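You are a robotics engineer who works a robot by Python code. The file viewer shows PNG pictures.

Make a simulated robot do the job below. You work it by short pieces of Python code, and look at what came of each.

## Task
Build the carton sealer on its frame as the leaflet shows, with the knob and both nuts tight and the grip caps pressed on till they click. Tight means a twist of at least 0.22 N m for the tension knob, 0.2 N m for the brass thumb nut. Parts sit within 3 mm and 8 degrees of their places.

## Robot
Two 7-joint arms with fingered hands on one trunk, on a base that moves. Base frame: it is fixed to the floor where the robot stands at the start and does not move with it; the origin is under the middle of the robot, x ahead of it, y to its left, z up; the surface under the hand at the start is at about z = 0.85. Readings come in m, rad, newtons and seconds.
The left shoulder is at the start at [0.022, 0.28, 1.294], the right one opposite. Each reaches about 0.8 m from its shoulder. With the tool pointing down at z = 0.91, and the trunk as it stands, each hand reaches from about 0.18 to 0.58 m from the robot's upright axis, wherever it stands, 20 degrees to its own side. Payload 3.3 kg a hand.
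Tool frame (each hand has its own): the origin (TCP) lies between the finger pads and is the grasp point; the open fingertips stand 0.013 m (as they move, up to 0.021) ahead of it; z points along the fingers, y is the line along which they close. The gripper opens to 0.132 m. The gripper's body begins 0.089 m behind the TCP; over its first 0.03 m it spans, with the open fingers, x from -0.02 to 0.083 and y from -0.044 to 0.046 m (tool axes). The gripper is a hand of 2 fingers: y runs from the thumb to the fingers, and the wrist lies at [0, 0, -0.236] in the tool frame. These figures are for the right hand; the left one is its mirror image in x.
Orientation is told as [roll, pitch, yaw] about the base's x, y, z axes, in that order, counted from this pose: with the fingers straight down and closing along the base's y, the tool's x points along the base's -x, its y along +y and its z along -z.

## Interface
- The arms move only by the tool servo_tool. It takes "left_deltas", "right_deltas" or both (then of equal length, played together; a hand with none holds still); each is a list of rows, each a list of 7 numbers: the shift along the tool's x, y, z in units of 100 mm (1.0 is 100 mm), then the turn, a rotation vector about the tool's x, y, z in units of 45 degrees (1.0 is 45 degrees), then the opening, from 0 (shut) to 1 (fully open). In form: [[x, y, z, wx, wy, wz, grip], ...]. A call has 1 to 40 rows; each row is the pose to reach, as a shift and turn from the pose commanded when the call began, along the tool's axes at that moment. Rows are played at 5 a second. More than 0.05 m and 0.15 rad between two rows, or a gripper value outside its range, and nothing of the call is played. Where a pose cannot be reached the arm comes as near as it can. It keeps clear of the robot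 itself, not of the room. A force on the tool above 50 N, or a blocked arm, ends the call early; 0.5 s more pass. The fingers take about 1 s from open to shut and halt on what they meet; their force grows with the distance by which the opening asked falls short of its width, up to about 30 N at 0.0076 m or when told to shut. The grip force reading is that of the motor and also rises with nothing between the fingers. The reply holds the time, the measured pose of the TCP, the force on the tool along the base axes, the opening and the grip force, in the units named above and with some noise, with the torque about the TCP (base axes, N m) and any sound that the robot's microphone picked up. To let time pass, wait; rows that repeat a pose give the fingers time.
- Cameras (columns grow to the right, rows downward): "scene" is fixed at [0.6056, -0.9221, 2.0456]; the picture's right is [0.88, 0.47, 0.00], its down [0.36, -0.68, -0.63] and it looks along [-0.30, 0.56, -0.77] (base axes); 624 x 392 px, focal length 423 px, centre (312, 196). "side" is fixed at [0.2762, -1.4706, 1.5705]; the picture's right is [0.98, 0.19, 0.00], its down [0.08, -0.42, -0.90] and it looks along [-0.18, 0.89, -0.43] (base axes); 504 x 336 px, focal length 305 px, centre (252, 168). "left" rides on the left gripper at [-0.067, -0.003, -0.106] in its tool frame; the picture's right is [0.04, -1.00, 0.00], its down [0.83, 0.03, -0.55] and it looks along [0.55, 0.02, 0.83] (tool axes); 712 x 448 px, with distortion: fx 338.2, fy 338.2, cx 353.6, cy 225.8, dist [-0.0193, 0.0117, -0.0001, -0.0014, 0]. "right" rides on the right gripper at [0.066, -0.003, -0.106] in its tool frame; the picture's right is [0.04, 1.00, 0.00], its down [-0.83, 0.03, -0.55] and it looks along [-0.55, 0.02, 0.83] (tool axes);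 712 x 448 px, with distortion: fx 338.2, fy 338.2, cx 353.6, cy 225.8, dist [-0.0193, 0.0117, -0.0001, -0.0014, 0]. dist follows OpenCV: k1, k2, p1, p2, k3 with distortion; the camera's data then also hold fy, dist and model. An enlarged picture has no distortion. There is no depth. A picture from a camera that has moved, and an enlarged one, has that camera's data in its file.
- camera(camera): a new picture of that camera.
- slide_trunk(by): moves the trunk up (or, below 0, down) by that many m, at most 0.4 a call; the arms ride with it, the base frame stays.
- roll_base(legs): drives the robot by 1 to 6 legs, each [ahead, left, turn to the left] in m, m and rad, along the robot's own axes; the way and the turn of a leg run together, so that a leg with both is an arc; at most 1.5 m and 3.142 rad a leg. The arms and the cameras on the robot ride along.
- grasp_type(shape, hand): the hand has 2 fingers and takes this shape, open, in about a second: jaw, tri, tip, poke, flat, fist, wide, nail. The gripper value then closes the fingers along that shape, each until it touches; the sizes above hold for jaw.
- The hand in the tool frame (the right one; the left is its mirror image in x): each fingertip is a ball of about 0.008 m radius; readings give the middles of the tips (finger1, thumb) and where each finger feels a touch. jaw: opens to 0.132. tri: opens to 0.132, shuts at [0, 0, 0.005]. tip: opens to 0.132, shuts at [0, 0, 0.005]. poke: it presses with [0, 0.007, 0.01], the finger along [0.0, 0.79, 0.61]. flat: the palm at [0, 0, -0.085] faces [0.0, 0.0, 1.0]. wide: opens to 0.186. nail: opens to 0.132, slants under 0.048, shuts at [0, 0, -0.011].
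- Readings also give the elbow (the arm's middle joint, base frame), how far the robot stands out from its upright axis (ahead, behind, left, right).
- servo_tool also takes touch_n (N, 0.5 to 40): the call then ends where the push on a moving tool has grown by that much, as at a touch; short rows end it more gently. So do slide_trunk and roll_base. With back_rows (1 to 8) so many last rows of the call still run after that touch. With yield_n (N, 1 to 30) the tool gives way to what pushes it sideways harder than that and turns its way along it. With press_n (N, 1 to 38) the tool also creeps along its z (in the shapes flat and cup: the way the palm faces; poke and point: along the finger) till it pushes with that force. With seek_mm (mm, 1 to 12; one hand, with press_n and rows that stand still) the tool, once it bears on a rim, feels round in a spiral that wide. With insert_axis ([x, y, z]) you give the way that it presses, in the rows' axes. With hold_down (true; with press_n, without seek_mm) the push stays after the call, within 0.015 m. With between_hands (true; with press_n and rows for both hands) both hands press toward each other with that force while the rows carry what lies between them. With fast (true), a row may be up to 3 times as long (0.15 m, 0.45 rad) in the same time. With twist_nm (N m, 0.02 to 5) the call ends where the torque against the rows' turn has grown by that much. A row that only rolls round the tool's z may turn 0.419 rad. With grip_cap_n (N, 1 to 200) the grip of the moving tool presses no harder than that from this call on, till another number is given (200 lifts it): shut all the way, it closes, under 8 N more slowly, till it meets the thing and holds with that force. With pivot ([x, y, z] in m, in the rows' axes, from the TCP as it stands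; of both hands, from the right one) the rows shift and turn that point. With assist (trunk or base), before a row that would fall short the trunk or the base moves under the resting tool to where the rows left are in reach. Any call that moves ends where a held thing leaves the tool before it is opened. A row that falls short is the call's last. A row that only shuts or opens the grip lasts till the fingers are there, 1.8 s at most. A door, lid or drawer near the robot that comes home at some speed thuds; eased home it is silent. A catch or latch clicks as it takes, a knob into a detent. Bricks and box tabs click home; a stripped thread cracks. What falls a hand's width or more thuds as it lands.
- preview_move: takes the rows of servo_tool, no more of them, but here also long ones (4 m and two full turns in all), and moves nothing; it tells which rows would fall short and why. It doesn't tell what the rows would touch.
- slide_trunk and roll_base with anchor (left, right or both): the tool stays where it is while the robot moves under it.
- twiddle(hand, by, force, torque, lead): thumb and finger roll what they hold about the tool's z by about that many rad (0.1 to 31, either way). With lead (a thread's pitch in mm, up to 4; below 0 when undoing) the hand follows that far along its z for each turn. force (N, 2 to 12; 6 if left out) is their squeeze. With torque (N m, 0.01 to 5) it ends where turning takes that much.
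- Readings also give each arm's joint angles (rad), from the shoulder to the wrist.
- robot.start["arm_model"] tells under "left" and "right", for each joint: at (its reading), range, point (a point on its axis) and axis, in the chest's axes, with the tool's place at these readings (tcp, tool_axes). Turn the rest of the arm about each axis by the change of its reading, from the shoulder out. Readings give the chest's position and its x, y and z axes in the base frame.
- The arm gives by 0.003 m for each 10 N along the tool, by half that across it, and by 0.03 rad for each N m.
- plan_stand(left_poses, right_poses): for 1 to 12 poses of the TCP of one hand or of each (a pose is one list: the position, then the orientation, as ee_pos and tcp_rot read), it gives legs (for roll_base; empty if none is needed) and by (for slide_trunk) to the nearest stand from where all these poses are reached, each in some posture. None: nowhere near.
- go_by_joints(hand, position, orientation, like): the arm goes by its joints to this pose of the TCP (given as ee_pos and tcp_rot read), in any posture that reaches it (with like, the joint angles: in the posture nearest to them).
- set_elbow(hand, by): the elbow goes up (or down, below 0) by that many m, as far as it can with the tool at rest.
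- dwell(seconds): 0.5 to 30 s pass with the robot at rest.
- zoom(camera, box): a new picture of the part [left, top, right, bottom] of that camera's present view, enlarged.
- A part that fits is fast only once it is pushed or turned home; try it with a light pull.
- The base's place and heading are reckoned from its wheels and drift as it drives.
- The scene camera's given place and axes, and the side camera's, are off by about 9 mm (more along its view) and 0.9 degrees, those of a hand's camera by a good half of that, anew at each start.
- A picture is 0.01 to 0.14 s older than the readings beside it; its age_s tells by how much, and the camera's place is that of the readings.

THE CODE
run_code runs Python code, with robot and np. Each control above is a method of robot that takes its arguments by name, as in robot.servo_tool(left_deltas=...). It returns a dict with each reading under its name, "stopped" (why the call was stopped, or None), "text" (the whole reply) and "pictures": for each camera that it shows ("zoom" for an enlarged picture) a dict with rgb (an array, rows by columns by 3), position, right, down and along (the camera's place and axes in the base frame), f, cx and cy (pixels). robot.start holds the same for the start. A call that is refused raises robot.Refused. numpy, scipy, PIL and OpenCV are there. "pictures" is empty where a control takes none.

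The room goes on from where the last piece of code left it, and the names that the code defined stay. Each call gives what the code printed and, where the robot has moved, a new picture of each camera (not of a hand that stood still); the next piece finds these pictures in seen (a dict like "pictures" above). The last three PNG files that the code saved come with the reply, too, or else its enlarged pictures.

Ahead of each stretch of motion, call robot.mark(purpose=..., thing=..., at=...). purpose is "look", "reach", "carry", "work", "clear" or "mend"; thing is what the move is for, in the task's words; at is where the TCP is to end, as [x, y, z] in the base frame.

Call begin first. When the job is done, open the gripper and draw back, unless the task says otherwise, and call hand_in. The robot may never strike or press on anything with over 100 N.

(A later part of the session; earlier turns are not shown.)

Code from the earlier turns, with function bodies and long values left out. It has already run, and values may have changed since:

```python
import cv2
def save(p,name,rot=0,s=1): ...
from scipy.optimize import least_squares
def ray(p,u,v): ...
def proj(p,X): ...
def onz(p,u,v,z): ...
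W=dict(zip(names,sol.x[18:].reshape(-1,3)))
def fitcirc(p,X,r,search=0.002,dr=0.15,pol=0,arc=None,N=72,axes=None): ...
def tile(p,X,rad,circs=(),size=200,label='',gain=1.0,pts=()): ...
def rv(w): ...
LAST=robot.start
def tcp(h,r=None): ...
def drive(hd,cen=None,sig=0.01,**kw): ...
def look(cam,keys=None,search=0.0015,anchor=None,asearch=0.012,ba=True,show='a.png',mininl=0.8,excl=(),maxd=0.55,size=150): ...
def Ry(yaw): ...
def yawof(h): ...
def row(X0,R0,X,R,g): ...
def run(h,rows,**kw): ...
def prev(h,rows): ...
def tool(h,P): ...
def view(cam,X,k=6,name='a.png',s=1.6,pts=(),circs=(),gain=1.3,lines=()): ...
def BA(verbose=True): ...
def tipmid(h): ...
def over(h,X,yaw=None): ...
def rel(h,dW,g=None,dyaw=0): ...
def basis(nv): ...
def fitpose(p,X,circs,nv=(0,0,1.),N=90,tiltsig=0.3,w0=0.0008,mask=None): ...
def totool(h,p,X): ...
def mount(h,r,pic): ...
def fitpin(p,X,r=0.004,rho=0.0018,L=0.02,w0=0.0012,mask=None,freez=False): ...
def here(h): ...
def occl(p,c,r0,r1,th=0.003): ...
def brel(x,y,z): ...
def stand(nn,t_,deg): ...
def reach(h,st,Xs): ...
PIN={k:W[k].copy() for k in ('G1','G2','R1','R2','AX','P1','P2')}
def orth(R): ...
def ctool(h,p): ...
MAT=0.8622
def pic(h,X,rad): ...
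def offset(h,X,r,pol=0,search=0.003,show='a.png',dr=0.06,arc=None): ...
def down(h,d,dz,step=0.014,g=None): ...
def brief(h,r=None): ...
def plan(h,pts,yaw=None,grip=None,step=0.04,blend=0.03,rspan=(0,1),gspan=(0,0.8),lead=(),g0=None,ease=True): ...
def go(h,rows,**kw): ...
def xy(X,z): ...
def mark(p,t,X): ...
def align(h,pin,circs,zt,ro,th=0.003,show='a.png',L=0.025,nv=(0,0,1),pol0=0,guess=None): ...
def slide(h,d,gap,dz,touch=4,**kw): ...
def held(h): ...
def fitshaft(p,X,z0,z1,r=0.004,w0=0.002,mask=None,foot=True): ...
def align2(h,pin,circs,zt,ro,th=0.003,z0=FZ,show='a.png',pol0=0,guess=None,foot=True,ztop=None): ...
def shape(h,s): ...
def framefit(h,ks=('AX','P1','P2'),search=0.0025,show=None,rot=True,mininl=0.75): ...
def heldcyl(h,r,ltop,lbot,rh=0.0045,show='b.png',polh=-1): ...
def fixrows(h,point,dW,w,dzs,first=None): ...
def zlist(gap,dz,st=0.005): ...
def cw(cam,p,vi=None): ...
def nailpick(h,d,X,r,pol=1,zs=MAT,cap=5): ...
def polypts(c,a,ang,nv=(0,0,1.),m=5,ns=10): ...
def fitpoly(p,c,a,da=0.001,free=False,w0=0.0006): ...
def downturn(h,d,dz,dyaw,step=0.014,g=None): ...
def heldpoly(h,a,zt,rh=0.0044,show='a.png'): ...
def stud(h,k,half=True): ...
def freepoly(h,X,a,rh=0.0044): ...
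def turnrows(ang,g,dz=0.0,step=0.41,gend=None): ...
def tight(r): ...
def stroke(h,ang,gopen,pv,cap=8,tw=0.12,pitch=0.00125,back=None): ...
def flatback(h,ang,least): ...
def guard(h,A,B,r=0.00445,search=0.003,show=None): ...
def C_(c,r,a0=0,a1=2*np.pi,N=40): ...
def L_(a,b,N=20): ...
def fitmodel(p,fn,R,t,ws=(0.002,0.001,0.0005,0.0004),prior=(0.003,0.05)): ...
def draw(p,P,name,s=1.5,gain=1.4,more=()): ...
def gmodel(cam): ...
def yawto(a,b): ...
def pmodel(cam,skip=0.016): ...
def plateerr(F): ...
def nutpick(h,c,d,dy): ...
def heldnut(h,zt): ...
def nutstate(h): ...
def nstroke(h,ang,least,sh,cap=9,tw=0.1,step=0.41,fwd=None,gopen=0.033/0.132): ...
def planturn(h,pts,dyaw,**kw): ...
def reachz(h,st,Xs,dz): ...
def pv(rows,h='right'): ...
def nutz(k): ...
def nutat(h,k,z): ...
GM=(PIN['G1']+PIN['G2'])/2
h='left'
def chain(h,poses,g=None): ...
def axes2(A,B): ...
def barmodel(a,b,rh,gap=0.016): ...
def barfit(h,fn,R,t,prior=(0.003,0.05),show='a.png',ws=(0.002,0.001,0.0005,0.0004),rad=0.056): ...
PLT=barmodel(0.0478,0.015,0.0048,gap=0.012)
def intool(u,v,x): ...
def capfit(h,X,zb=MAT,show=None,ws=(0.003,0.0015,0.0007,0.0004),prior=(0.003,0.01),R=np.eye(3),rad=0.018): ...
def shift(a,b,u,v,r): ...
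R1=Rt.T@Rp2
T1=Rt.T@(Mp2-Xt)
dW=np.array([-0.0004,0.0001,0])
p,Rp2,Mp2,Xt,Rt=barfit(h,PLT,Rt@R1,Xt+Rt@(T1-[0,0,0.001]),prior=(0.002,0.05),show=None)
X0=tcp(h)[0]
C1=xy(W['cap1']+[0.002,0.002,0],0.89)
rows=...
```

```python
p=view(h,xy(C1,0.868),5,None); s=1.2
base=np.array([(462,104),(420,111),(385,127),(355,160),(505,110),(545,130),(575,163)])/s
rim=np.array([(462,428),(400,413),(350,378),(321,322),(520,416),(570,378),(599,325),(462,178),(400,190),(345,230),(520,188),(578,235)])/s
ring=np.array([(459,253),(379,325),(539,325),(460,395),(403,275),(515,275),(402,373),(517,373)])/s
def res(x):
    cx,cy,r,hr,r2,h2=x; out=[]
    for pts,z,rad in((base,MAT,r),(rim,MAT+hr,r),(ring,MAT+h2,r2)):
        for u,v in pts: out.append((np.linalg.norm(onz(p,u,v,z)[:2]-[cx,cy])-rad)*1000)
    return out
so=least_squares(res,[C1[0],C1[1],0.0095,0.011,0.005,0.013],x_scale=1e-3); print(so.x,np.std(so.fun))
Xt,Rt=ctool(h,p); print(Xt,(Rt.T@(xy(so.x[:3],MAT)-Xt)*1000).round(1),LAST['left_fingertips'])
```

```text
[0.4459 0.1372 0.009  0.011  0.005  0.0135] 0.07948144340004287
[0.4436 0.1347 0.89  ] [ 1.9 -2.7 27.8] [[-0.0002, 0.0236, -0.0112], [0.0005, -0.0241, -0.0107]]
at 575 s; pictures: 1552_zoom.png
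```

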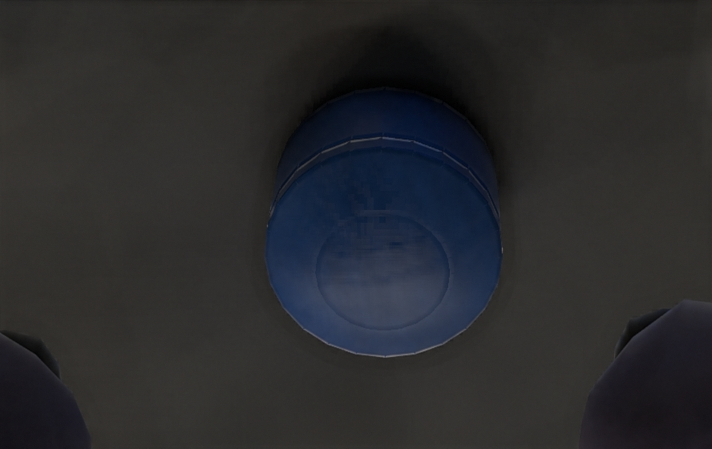

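```python
def CAP(cam):
    a=np.arctan2(cam[1],cam[0])
    return [C_([0,0,0],0.009,a-0.9,a+0.9,24),C_([0,0,0.011],0.009,a+np.pi-0.95,a+np.pi+0.95,24),C_([0,0,0.011],0.009,a-0.8,a+0.8,12),C_([0,0,0.0135],0.005,N=28)]
def capfit(h,X,R=np.eye(3),prior=(0.002,0.01),ws=(0.0015,0.0007,0.0004,0.0003),show='a.png'):
    p=pic(h,X+[0,0,0.006],0.017); R,t,inl,P=fitmodel(p,CAP,R,X,ws,prior); Xt,Rt=ctool(h,p)
    print('cap base',t,'tilt',np.degrees(R[:2,2]).round(1),'in tool',(Rt.T@(t-Xt)*1000).round(1),'inl',round(inl,2))
    if show:
        im=np.ascontiguousarray((255*(p['rgb']/255.)**(1/1.8)).astype(np.uint8))
        for q in proj(p,P)-.5: cv2.circle(im,(int(q[0]*16),int(q[1]*16)),14,(0,255,0),-1,cv2.LINE_AA,4)
        save(im,show)
    return p,R,t,Xt,Rt
GN=np.array([0,-0.0004,0]); c1=xy(so.x[:3],MAT); d=c1-(Xt+Rt@GN)
run(h,down(h,d,0.8600-tcp(h)[0][2],g=0.028/0.132))
p,Rc,c1,Xt,Rt=capfit(h,c1,prior=(0.0007,0.005)); print(LAST['left_fingertips'])
```

```text
t=576.3 left W[0.4469 0.1375 0.8598] rpy[  0.1   0.1 173.9] F[0.5, -0.2, 0.7] T[-0.05, 0.0, -0.03] w=0.0287 gf=0.0 stop=None {}
cap base [0.446  0.1368 0.8627] tilt [-0.4  0.1] in tool [-0.5  0.8 -3. ] inl 0.89
[[-0.0009, 0.0218, -0.0112], [0.0007, -0.0232, -0.011]]
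at 576 s; pictures: scene, left, side, a.png
```

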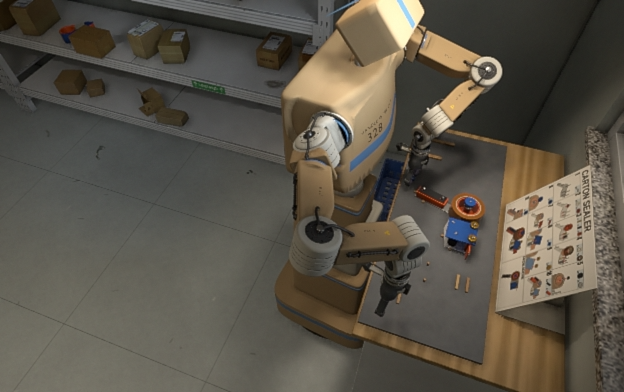

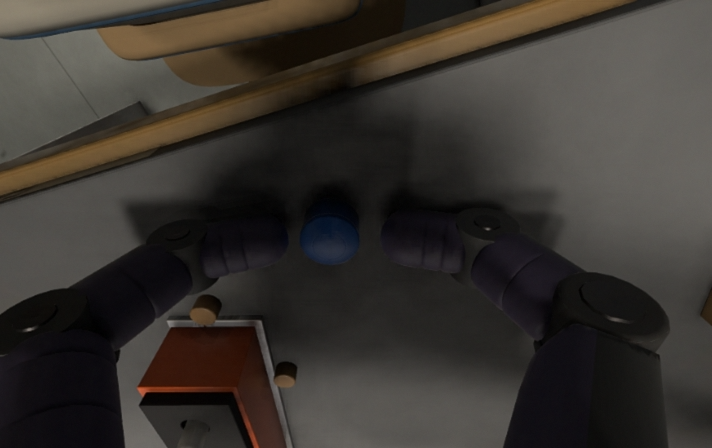

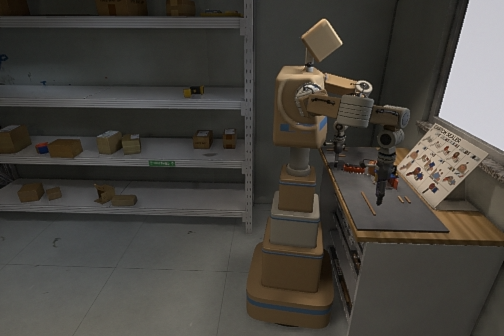

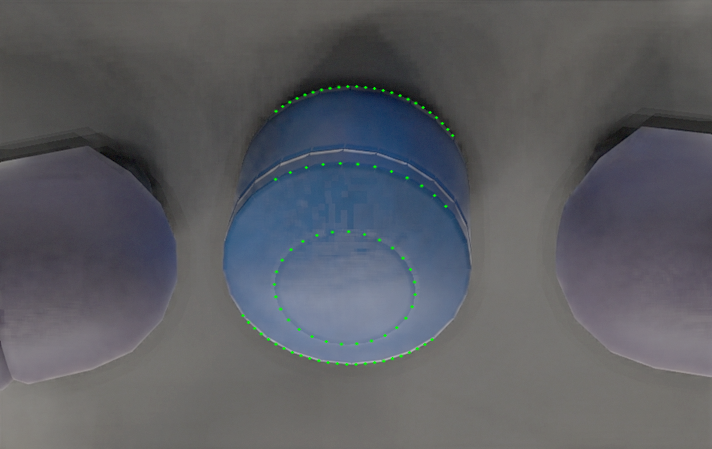

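```python
q=[-0.003,0.012,0,0,0,0]
run(h,[q+[0.024/0.132]]+[q+[0.0]]*4,grip_cap_n=12); print(LAST['left_fingertips']); assert held(h)
p,Rc,c1,Xt,Rt=capfit(h,c1,prior=(0.0007,0.01),show=None); TC=Rt.T@(c1-Xt); TC[2]=tcp(h)[0][2]-MAT; print(TC)
X0=tcp(h)[0]; G1t=PIN['G1']+[0.0007,0.001,0]; T=G1t+[0,0,0.016]-Rt@TC
rows=plan(h,[xy(X0,0.93),xy(T,0.932),T],step=0.026,blend=0.03,lead=(0.005,0.013)); print(len(rows),pv(rows,h))
mark('carry','grip cap',xy(T,0.894))
go(h,rows); assert held(h)
Xt,Rt=ctool(h,here(h)); p,Rc,c1,Xt,Rt=capfit(h,Xt+Rt@TC,prior=(0.0007,0.05))
```

```text
t=578.0 left W[0.4478 0.1351 0.8597] rpy[  0.1   0.1 173.9] F[-0.1, 0.8, 0.2] T[-0.01, 0.02, 0.03] w=0.0129 gf=12.4 stop=None {'left_mean force': [0.22, 0.07, -0.08], 'left_touch': [[-0.0017, 0.0082, -0.0123], [-0.0005, -0.01, -0.0129]]}
[[0.0, 0.0127, -0.0118], [0.0004, -0.0162, -0.0121]]
cap base [0.4452 0.1366 0.8646] tilt [-2.7  0.6] in tool [-1.4 -1.3 -4.8] inl 0.97
[-0.0014 -0.0013 -0.0025]
9 ok
t=580.2 left W[0.5031 0.0806 0.9185] rpy[  0.1   0.1 173.9] F[-0.1, -0.1, 0.3] T[-0.03, -0.03, -0.01] w=0.0123 gf=12.4 stop=None {'left_touch': [[-0.0018, 0.0079, -0.0106], [0.0002, -0.0094, -0.0123]]}
cap base [0.5015 0.081  0.9237] tilt [-7.4  1.1] in tool [-1.4 -1.3 -5.4] inl 0.69
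at 580 s; pictures: scene, left, side, a.png
```

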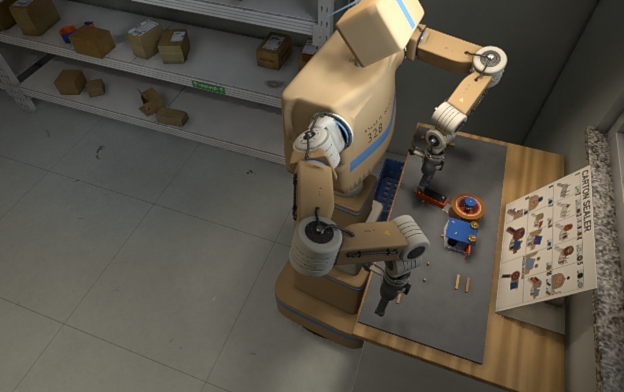

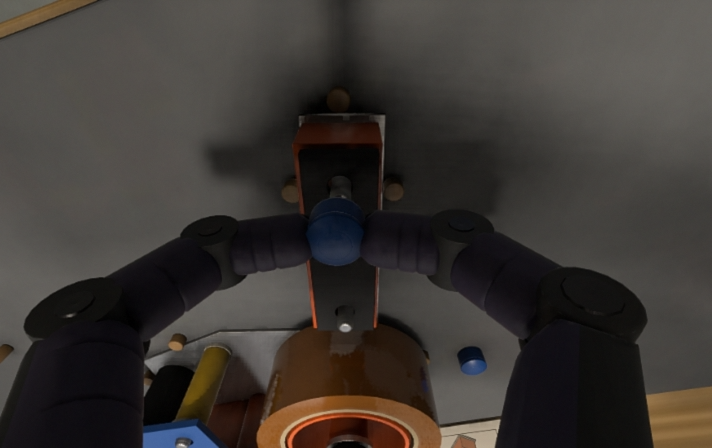

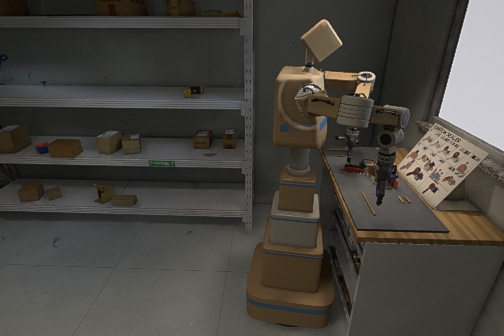

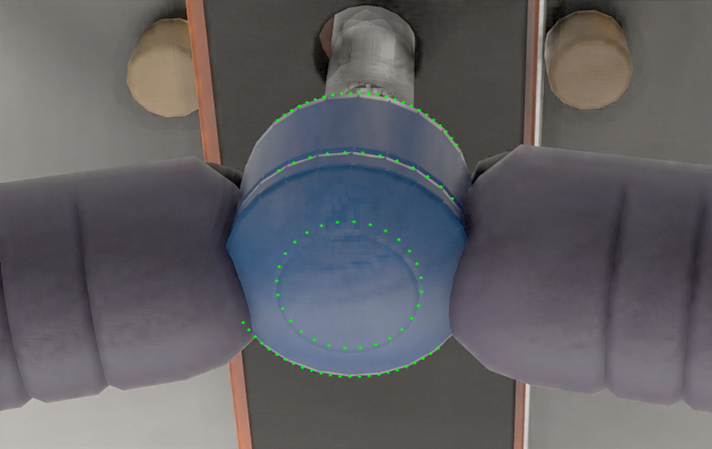

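```python
def capfit2(p,pts,X,show=None):
    def res(x):
        R=rv([x[3],x[4],0]); out=[]
        for key,(z,rad) in dict(base=(0,0.009),rim=(0.011,0.009),ring=(0.0135,0.005)).items():
            c=x[:3]+R[:,2]*z
            for u,v in pts[key]:
                d=ray(p,u,v); Q=p['position']+d*((c-p['position'])@R[:,2])/(d@R[:,2]); out.append((np.linalg.norm(Q-c)-rad)*1000)
        return np.r_[out,(x[2]-X[2])*1000*0.15]
    so=least_squares(res,np.r_[X,0,0],x_scale=[1e-3]*3+[.02]*2); return so.x[:3],rv([so.x[3],so.x[4],0]),np.std(so.fun)
pts=dict(base=[(362,96),(320,101),(280,120),(252,150),(410,105),(445,127),(465,155)],rim=[(350,166),(300,176),(262,200),(400,174),(440,198),(350,376),(300,368),(265,347),(400,369),(440,350)],ring=[(349,237),(280,292),(419,292),(350,349),(300,254),(398,253),(301,333),(400,333)])
t0,R0_,e=capfit2(p,pts,Xt+Rt@TC); print(t0,np.degrees(R0_[:2,2]),e,(Rt.T@(t0-Xt)*1000).round(1))
p,Rc,c1,Xt,Rt=capfit(h,t0,R0_,prior=(0.0005,0.03),ws=(0.0004,0.0003))
q=pic(h,PIN['G2'],0.008); g2,i2=fitpin(q,PIN['G2']+[0.0005,0.0005,0],L=0.006,w0=0.002); g2b,rr,i3,_=fitcirc(q,g2,0.0023,0.001,0.1,0); print('G2',((g2-PIN['G2'])*1000).round(1),i2,((g2b-PIN['G2'])*1000).round(1),rr,i3)
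save(tile(q,g2,0.008,[(g2,0.0023),(g2-[0,0,0.0018],0.004)],size=330,gain=1.8),'b.png')
q=pic(h,xy(PIN['G1'],0.9),0.01); g1,i1=fitshaft(q,G1t,0.8945,0.902,foot=False); print('G1',((g1-PIN['G1'])*1000).round(1),i1)
view('side',xy(PIN['G1'],0.915),16,'side.png',gain=2,circs=[(c1,0.009),(c1+Rc[:,2]*0.011,0.009),(G1t,0.0023)]);
```

```text
[0.5019 0.081  0.9226] [-2.4773  0.3717] 0.16233063880186374 [-1.  -1.3 -4.3]
cap base [0.5016 0.081  0.9231] tilt [-3.  -0.1] in tool [-1.3 -1.3 -4.8] inl 0.89
G2 [2.3 1.1 0. ] 0.8 [2.  1.1 0. ] 0.0025072712688401478 0.4722222222222222
G1 [0.8 2.1 0. ] 0.9375
at 580 s; pictures: a.png, b.png, side.png
```

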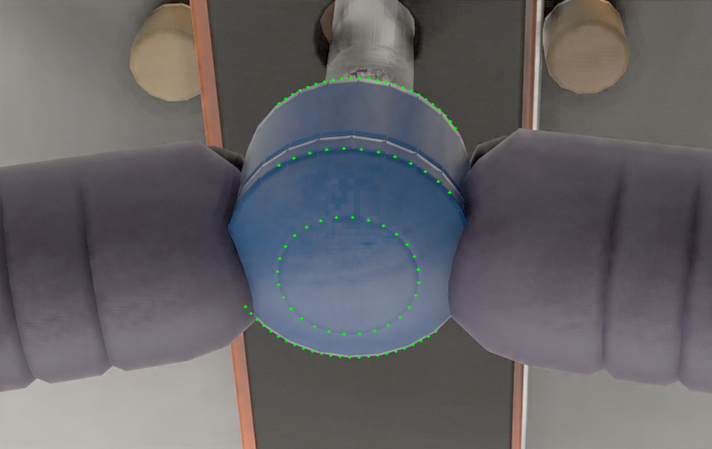

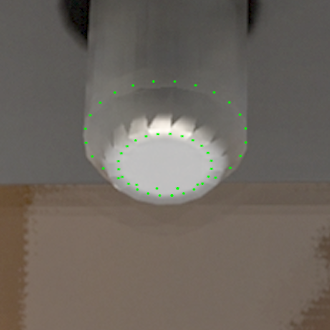

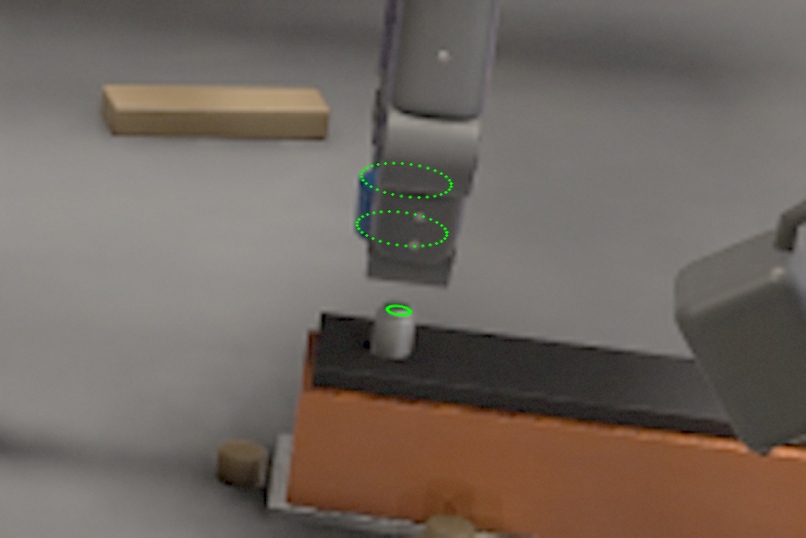

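```python
TC=np.array([-0.001,-0.0013,-0.004]); cb=Xt+Rt@TC
run(h,fixrows(h,cb,[0.0008,0,0],[0,np.radians(2.2),0],[-0.005,-0.0105,-0.0135],first=2))
Xt,Rt=ctool(h,here(h)); p,Rc,c1,Xt,Rt=capfit(h,Xt+Rt@[-0.0013,-0.0013,-0.0048],rv([0,-0.014,0]),prior=(0.0005,0.03),ws=(0.0006,0.0004,0.0003))
view('side',xy(PIN['G1'],0.91),18,'side.png',gain=2,circs=[(c1,0.009),(c1+Rc[:,2]*0.011,0.009),(xy(G1t,0.8964),0.004)])
view('scene',xy(PIN['G1'],0.91),18,'scene.png',gain=2,circs=[(c1,0.009),(xy(G1t,0.8964),0.004)]);
```

```text
t=581.1 left W[0.5053 0.0795 0.9055] rpy[  0.3  -2.1 173.9] F[-0.5, -0.7, 0.3] T[-0.02, 0.0, -0.01] w=0.0123 gf=11.9 stop=None {'left_touch': [[-0.0005, 0.0081, -0.0114], [-0.0001, -0.01, -0.012]]}
cap base [0.5013 0.0801 0.9104] tilt [-0.8 -0.1] in tool [-1.4 -1.3 -4.9] inl 0.97
at 581 s; pictures: scene, left, side, a.png, side.png, scene.png
```

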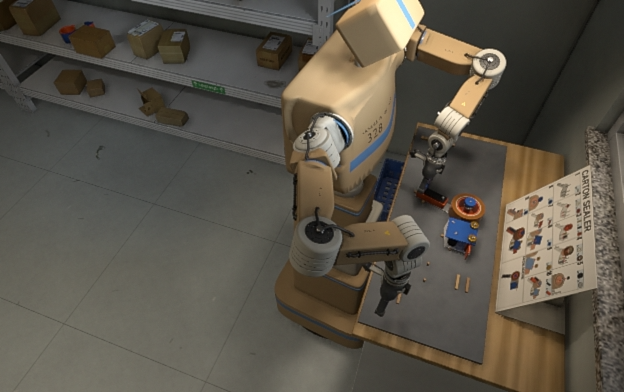

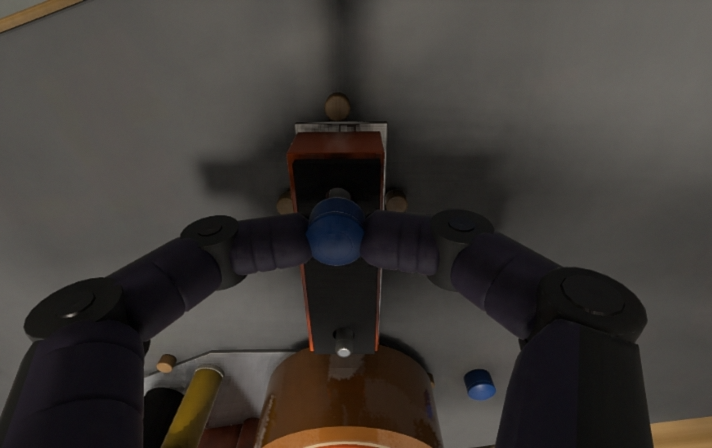

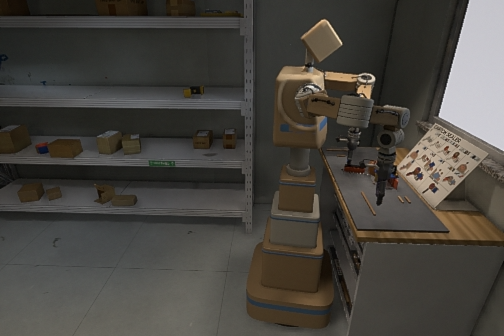

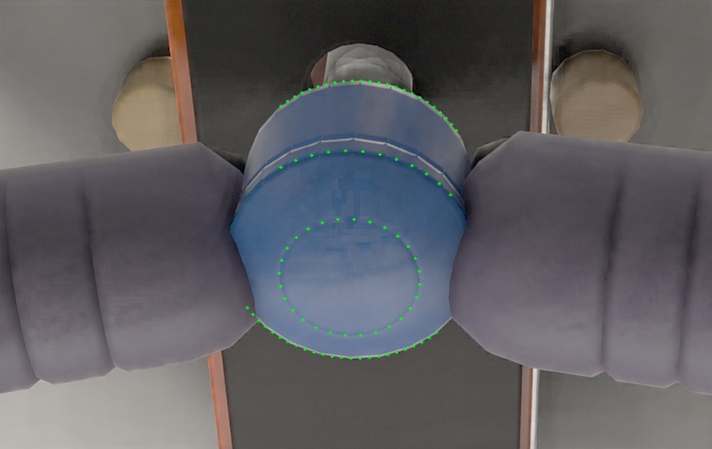

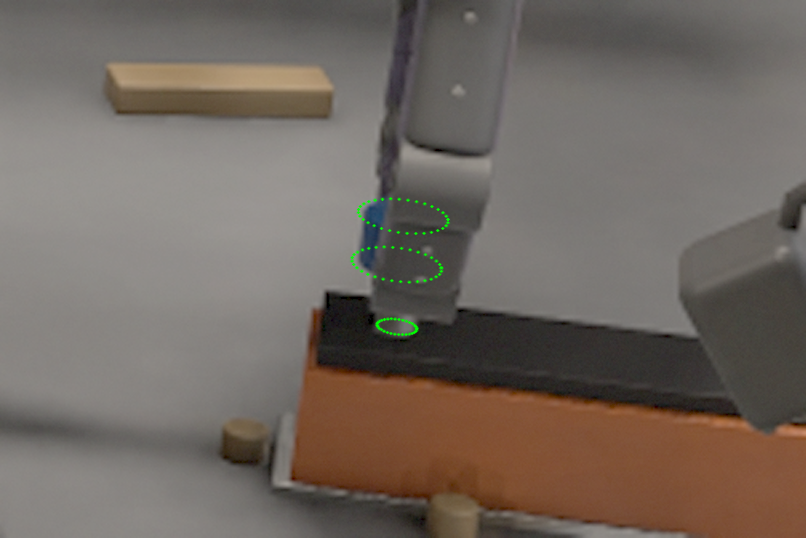

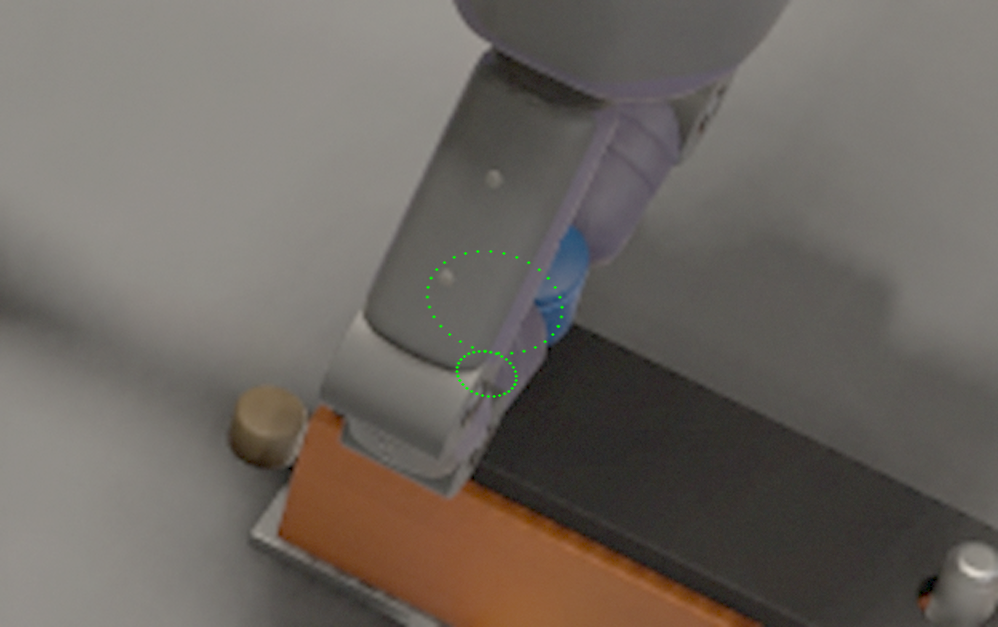

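```python
def sounds(r): return [l for l in r['text'].split('\n') if any(w in l.lower() for w in('sound','hear','click','crack','thud','microph'))]
r=run(h,[rel(h,[0.0004,-0.0002,z]) for z in(-0.002,-0.0045,-0.007,-0.009,-0.011,-0.013,-0.015)],touch_n=4); print(sounds(r))
Xt,Rt=ctool(h,here(h)); p,Rc,c1,Xt,Rt=capfit(h,Xt+Rt@[-0.0013,-0.0013,-0.0048],rv([0,-0.01,0]),prior=(0.0007,0.03),ws=(0.0008,0.0004,0.0003))
```

```text
t=583.3 left W[0.5055 0.0795 0.8927] rpy[  0.3  -2.1 173.9] F[0.4, -0.6, 0.8] T[0.01, 0.0, 0.03] w=0.012 gf=12.4 stop=stopped in row 7 (left hand): the force on the tool changed by as much as was asked; the commanded pose now li {'left_touch': [[-0.0008, 0.0073, -0.0132], [-0.0005, -0.0103, -0.0128]]}
[]
cap base [0.5034 0.0799 0.8984] tilt [-0.9  0.7] in tool [-1.4 -1.2 -5.8] inl 0.83
at 583 s; pictures: scene, left, side, a.png
```

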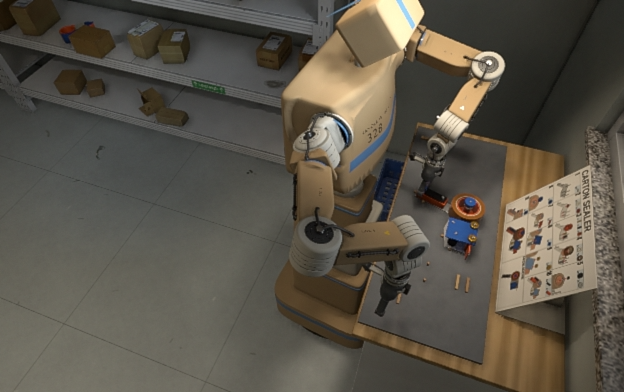

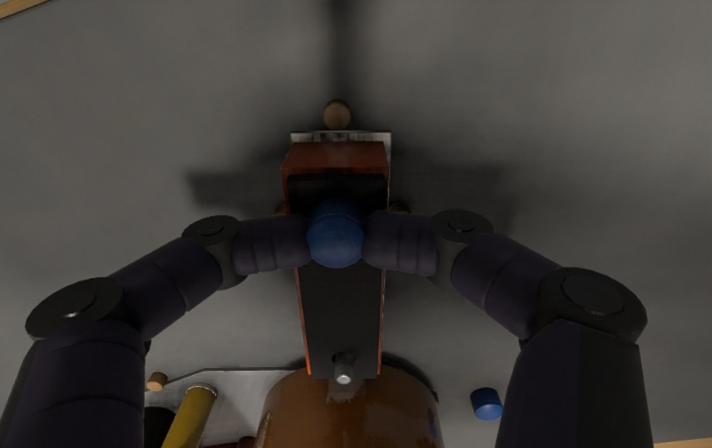

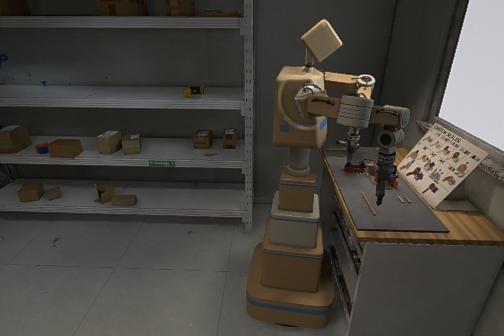

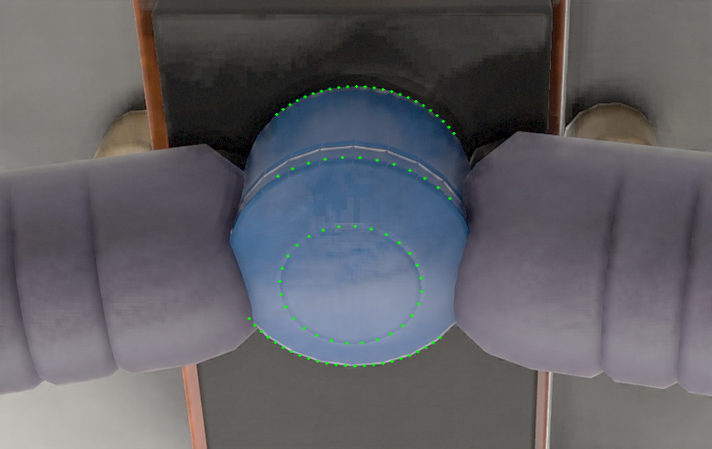

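```python
mark('work','grip cap',xy(G1t,0.894))
run(h,[rel(h,[0,0,0],0.022/0.132),rel(h,[0,0,0.002],0.022/0.132),rel(h,[-0.0008,0,0.0036],0.022/0.132)]+[rel(h,[-0.0008,0,0.0036],0.0)]*3,grip_cap_n=22); print(LAST['left_fingertips'])
Xt,Rt=ctool(h,here(h)); p,Rc,c1,Xt,Rt=capfit(h,xy(c1,0.898),np.eye(3),prior=(0.001,0.03),ws=(0.001,0.0005,0.0003))
```

```text
t=585.8 left W[0.5044 0.0804 0.8961] rpy[  0.3  -2.1 173.9] F[2.2, 0.8, -0.6] T[-0.03, 0.04, -0.02] w=0.012 gf=22.3 stop=None {'left_mean force': [1.59, 0.33, 0.33], 'left_touch': [[-0.0024, 0.0081, -0.0095], [-0.0006, -0.01, -0.0109]], 'heard': 'snap'}
[[-0.0002, 0.0132, -0.0119], [-0.0003, -0.0151, -0.0116]]
cap base [0.5027 0.081  0.8978] tilt [ 1.3 -0.5] in tool [-0.6 -1.4 -2.6] inl 0.83
at 586 s; pictures: scene, left, side, a.png
```

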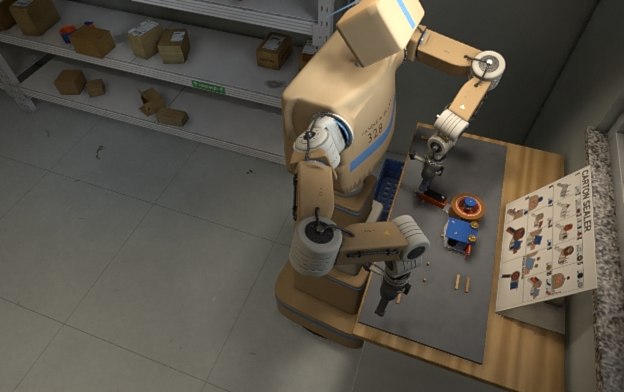

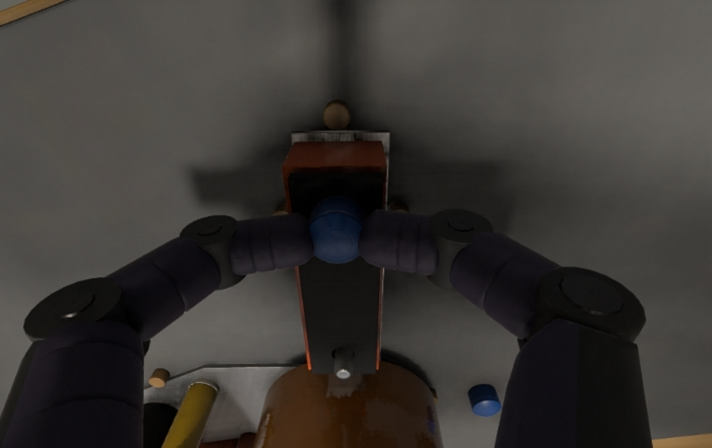

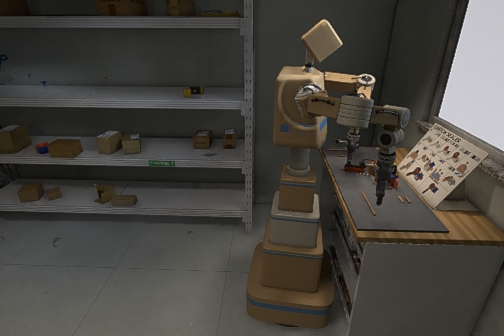

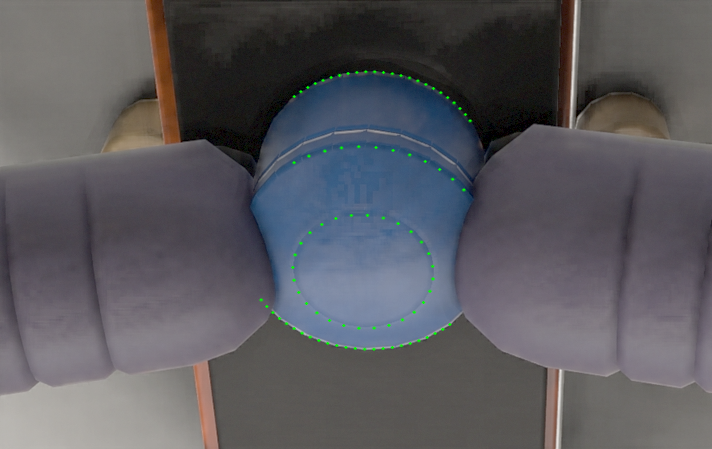

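```python
print([l for l in LAST['text'].split('\n') if 'snap' in l])
z0=tcp(h)[0][2]
r=run(h,[rel(h,[0,0,-0.0012*(i+1)]) for i in range(7)],touch_n=15); print(r.get('heard'),z0-tcp(h)[0][2],LAST['left_fingertips'])
Xt,Rt=ctool(h,here(h)); p,Rc,c1,Xt,Rt=capfit(h,xy(c1,0.8975),np.eye(3),prior=(0.001,0.03),ws=(0.001,0.0005,0.0003))
```

```text
['heard: snap']
t=587.6 left W[0.5055 0.0791 0.8915] rpy[  0.5  -1.9 173.9] F[-0.8, 3.9, 13.5] T[-0.1, 0.05, 0.02] w=0.014 gf=21.8 stop=None {'left_touch': [[-0.0037, 0.0074, -0.0078], [-0.0004, -0.0105, -0.0136]]}
None 0.004599991656939695 [[-0.0001, 0.0119, -0.0136], [0.0002, -0.0145, -0.0134]]
cap base [0.5017 0.0804 0.8986] tilt [-0.4 -0.7] in tool [-1.  -2.2 -6.6] inl 0.94
at 588 s; pictures: scene, left, side, a.png
```

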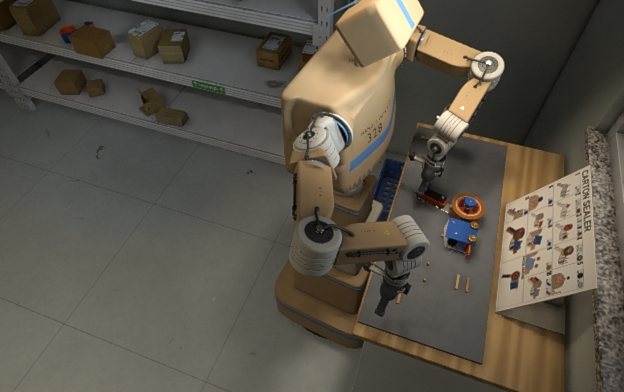

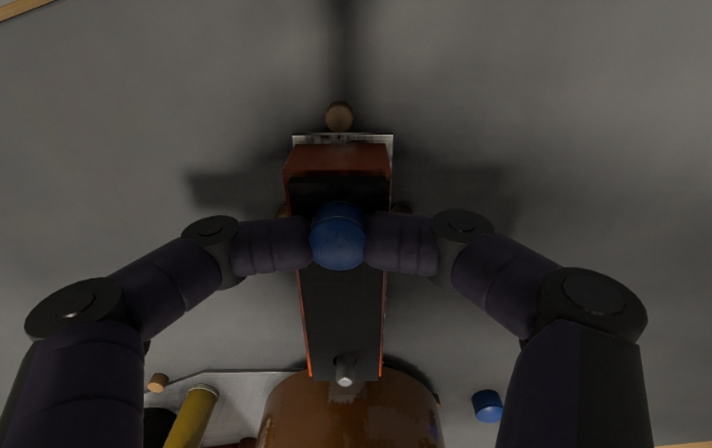

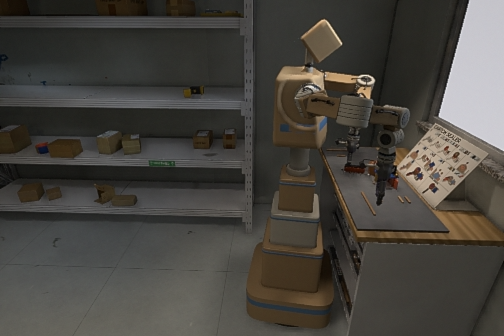

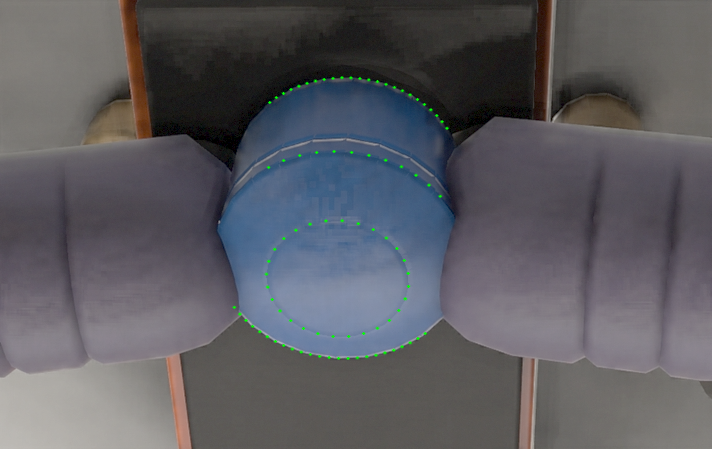

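```python
run(h,[rel(h,[0,0,0.003]),rel(h,[0,0,0.0052])])
before=robot.camera(camera=h)['pictures'][h]; z0=tcp(h)[0][2]; ps0=view('side',xy(PIN['G1'],0.89),18,'side0.png',gain=2)
r=run(h,[rel(h,[0,0,0.0008*(i+1)]) for i in range(4)]+[rel(h,[0,0,0.0032])]*2); print(r.get('heard'),tcp(h)[0][2]-z0)
after=robot.camera(camera=h)['pictures'][h]
print('cap',shift(before,after,338,232,24),'G2',shift(before,after,345,370,16),'plate end',shift(before,after,300,175,16),'peg',shift(before,after,338,116,16))
ps1=view('side',xy(PIN['G1'],0.89),18,'side1.png',gain=2)
```

```text
t=588.3 left W[0.5044 0.0786 0.8917] rpy[  0.6  -2.1 173.8] F[-1.6, 1.7, 1.6] T[-0.05, 0.01, -0.02] w=0.0122 gf=22.1 stop=None {'left_touch': [[-0.003, 0.0065, -0.0096], [-0.0004, -0.0103, -0.0138]]}
t=589.5 left W[0.5028 0.0803 0.8943] rpy[  0.6  -1.9 173.9] F[2.7, -0.4, 0.1] T[-0.12, 0.02, -0.04] w=0.0102 gf=22.0 stop=None {'left_mean force': [3.02, -0.37, -0.11], 'left_touch': [[-0.0021, 0.0085, -0.008], [-0.001, -0.0099, -0.0102]]}
None 0.0025999865997977656
cap (array([-1.13, -1.49], dtype=float32), 0.987) G2 (array([-0.62, -2.52], dtype=float32), 0.982) plate end (array([-0.24, -1.31], dtype=float32), 0.931) peg (array([-0.81, -1.38], dtype=float32), 0.946)
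at 590 s; pictures: scene, left, side, side0.png, side1.png
```

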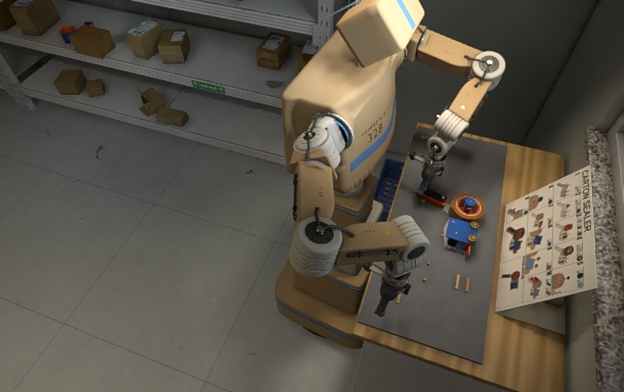

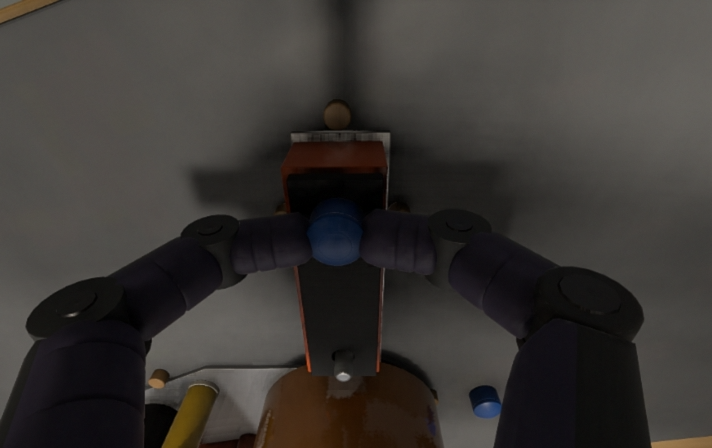

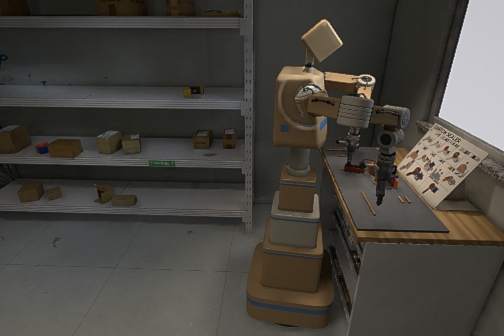

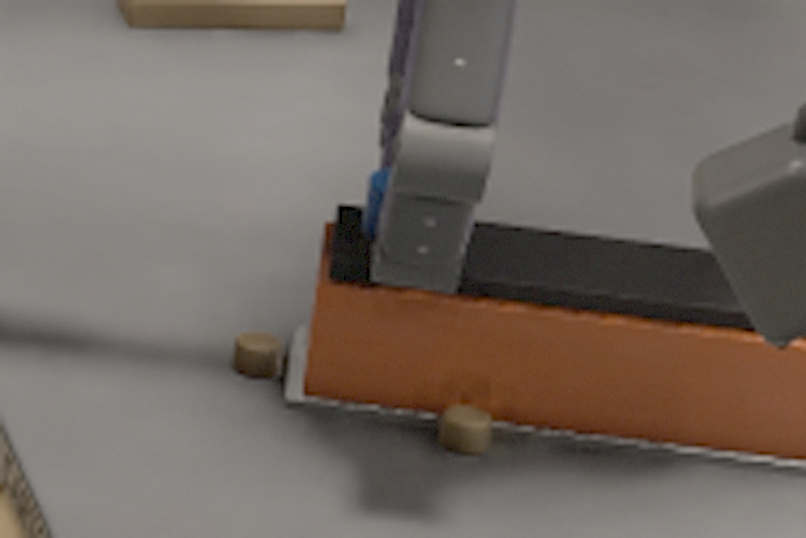

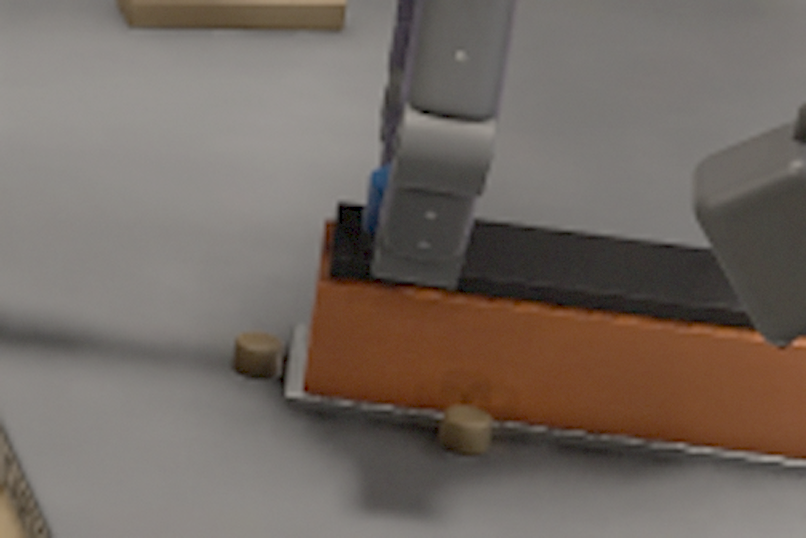

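```python
before=after; z0=tcp(h)[0][2]
r=run(h,[rel(h,[0.0006*min(1,(i+1)/2),0,0.0007*(i+1)]) for i in range(4)]+[rel(h,[0.0006,0,0.0028])]*2,touch_n=3); print(r.get('heard'),tcp(h)[0][2]-z0,LAST['left_fingertips'])
after=robot.camera(camera=h)['pictures'][h]
print('cap',shift(before,after,338,232,24),'G2',shift(before,after,345,370,16),'plate end',shift(before,after,300,175,16),'peg',shift(before,after,338,116,16))
ps2=view('side',xy(PIN['G1'],0.89),18,'side1.png',gain=2)
def zshift(a,b,u,v,r): return shift(a,b,int(u/1.6),int(v/1.6),r)
print('frame end',zshift(ps1,ps2,305,395,14),'block top',zshift(ps1,ps2,335,240,14),'peg',zshift(ps1,ps2,258,355,16))
```

```text
t=591.1 left W[0.5046 0.0801 0.8972] rpy[  0.4  -2.1 173.8] F[-2.1, 0.4, 0.7] T[-0.09, 0.01, -0.01] w=0.0102 gf=22.2 stop=None {'left_mean force': [-1.51, 0.47, -0.46], 'left_touch': [[-0.0013, 0.0072, -0.0086], [-0.0014, -0.0093, -0.0107]]}
None 0.002900026425505575 [[-0.0004, 0.0125, -0.011], [0.0, -0.0154, -0.0125]]
cap (array([ 0.11, -0.01], dtype=float32), 0.996) G2 (array([ 0.01, -2.53], dtype=float32), 0.993) plate end (array([-0.33, -0.04], dtype=float32), 0.959) peg (array([ 0.6 , -1.69], dtype=float32), 0.878)
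frame end (array([ 1.31, -7.17], dtype=float32), 0.785) block top (array([  2.99, -10.15], dtype=float32), 0.992) peg (array([ 0.18, -0.06], dtype=float32), 0.993)
at 591 s; pictures: scene, left, side, side1.png
```

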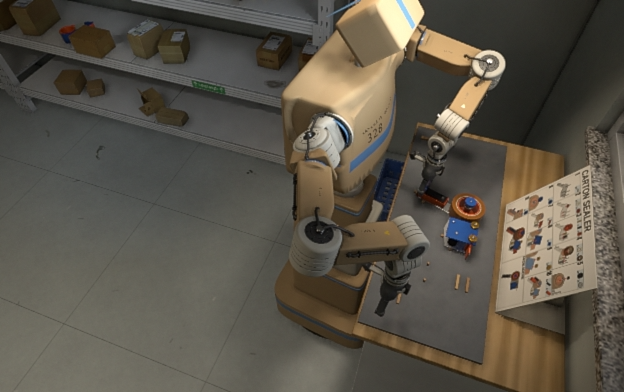

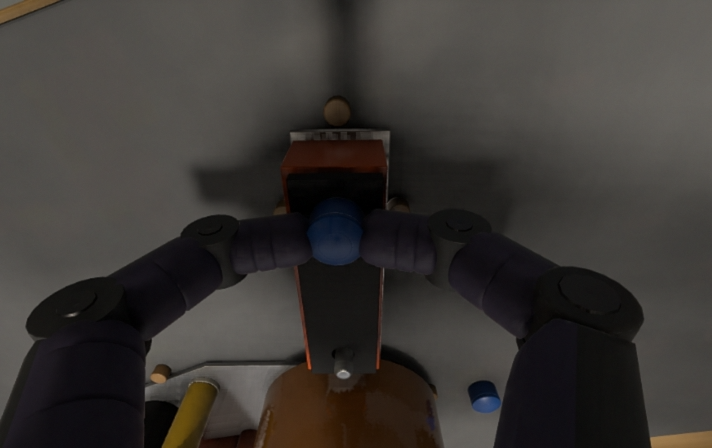

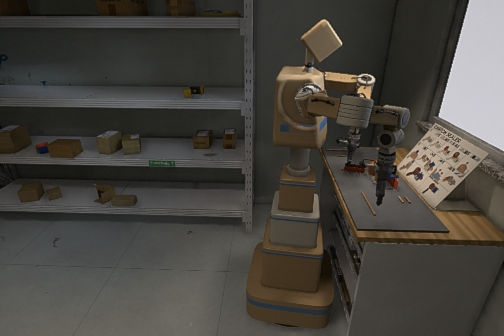

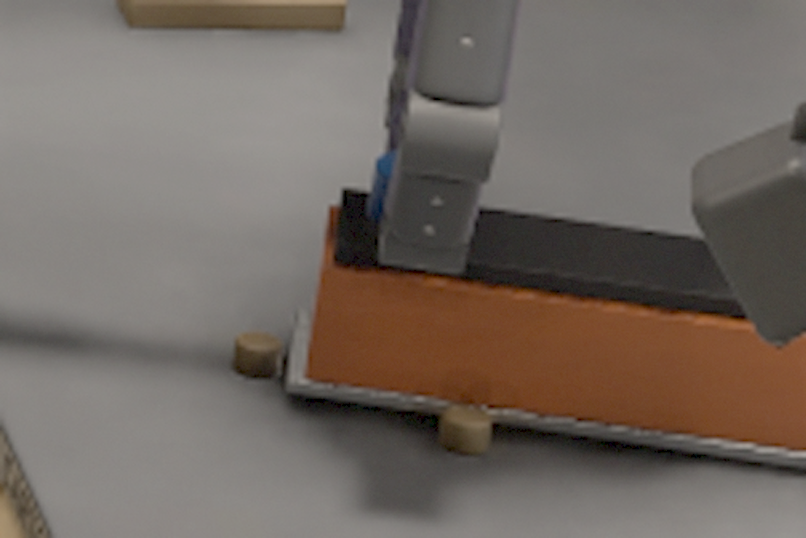

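```python
run(h,[rel(h,[-0.0003,0,-0.0018]),rel(h,[-0.0005,0,-0.0036])])
X0=tcp(h)[0]; C2=np.array([0.6655,0.1465,0.892])
rows=plan(h,[xy(X0,0.94),[0.60,0.15,0.938],xy(C2,0.925),C2],yaw=100,grip=0.029/0.132,g0=0.026/0.132,step=0.03,blend=0.035,lead=(0,0.003,0.013),rspan=(0.12,0.8)); print(len(rows),pv(rows,h))
mark('reach','grip cap',xy(C2,0.8615))
go(h,rows,grip_cap_n=30); print(LAST.get('heard'))
view(h,xy(C2,0.868),5,'l.png',s=1.2,gain=1.6)
view('side',xy(PIN['G1'],0.89),18,'side1.png',gain=2);
```

```text
t=592.3 left W[0.505  0.0789 0.8949] rpy[  0.5  -1.9 174. ] F[1.8, -1.1, 0.5] T[-0.12, 0.03, -0.03] w=0.0102 gf=21.3 stop=None {'left_touch': [[-0.0018, 0.0079, -0.0087], [-0.001, -0.0098, -0.0114]]}
18 ok
t=597.3 left W[0.6646 0.1471 0.8938] rpy[ 0.2 -0.3 99.9] F[0.1, -0.5, 0.3] T[0.01, 0.02, -0.02] w=0.0285 gf=0.1 stop=None {}
None
at 597 s; pictures: scene, left, side, l.png, side1.png
```

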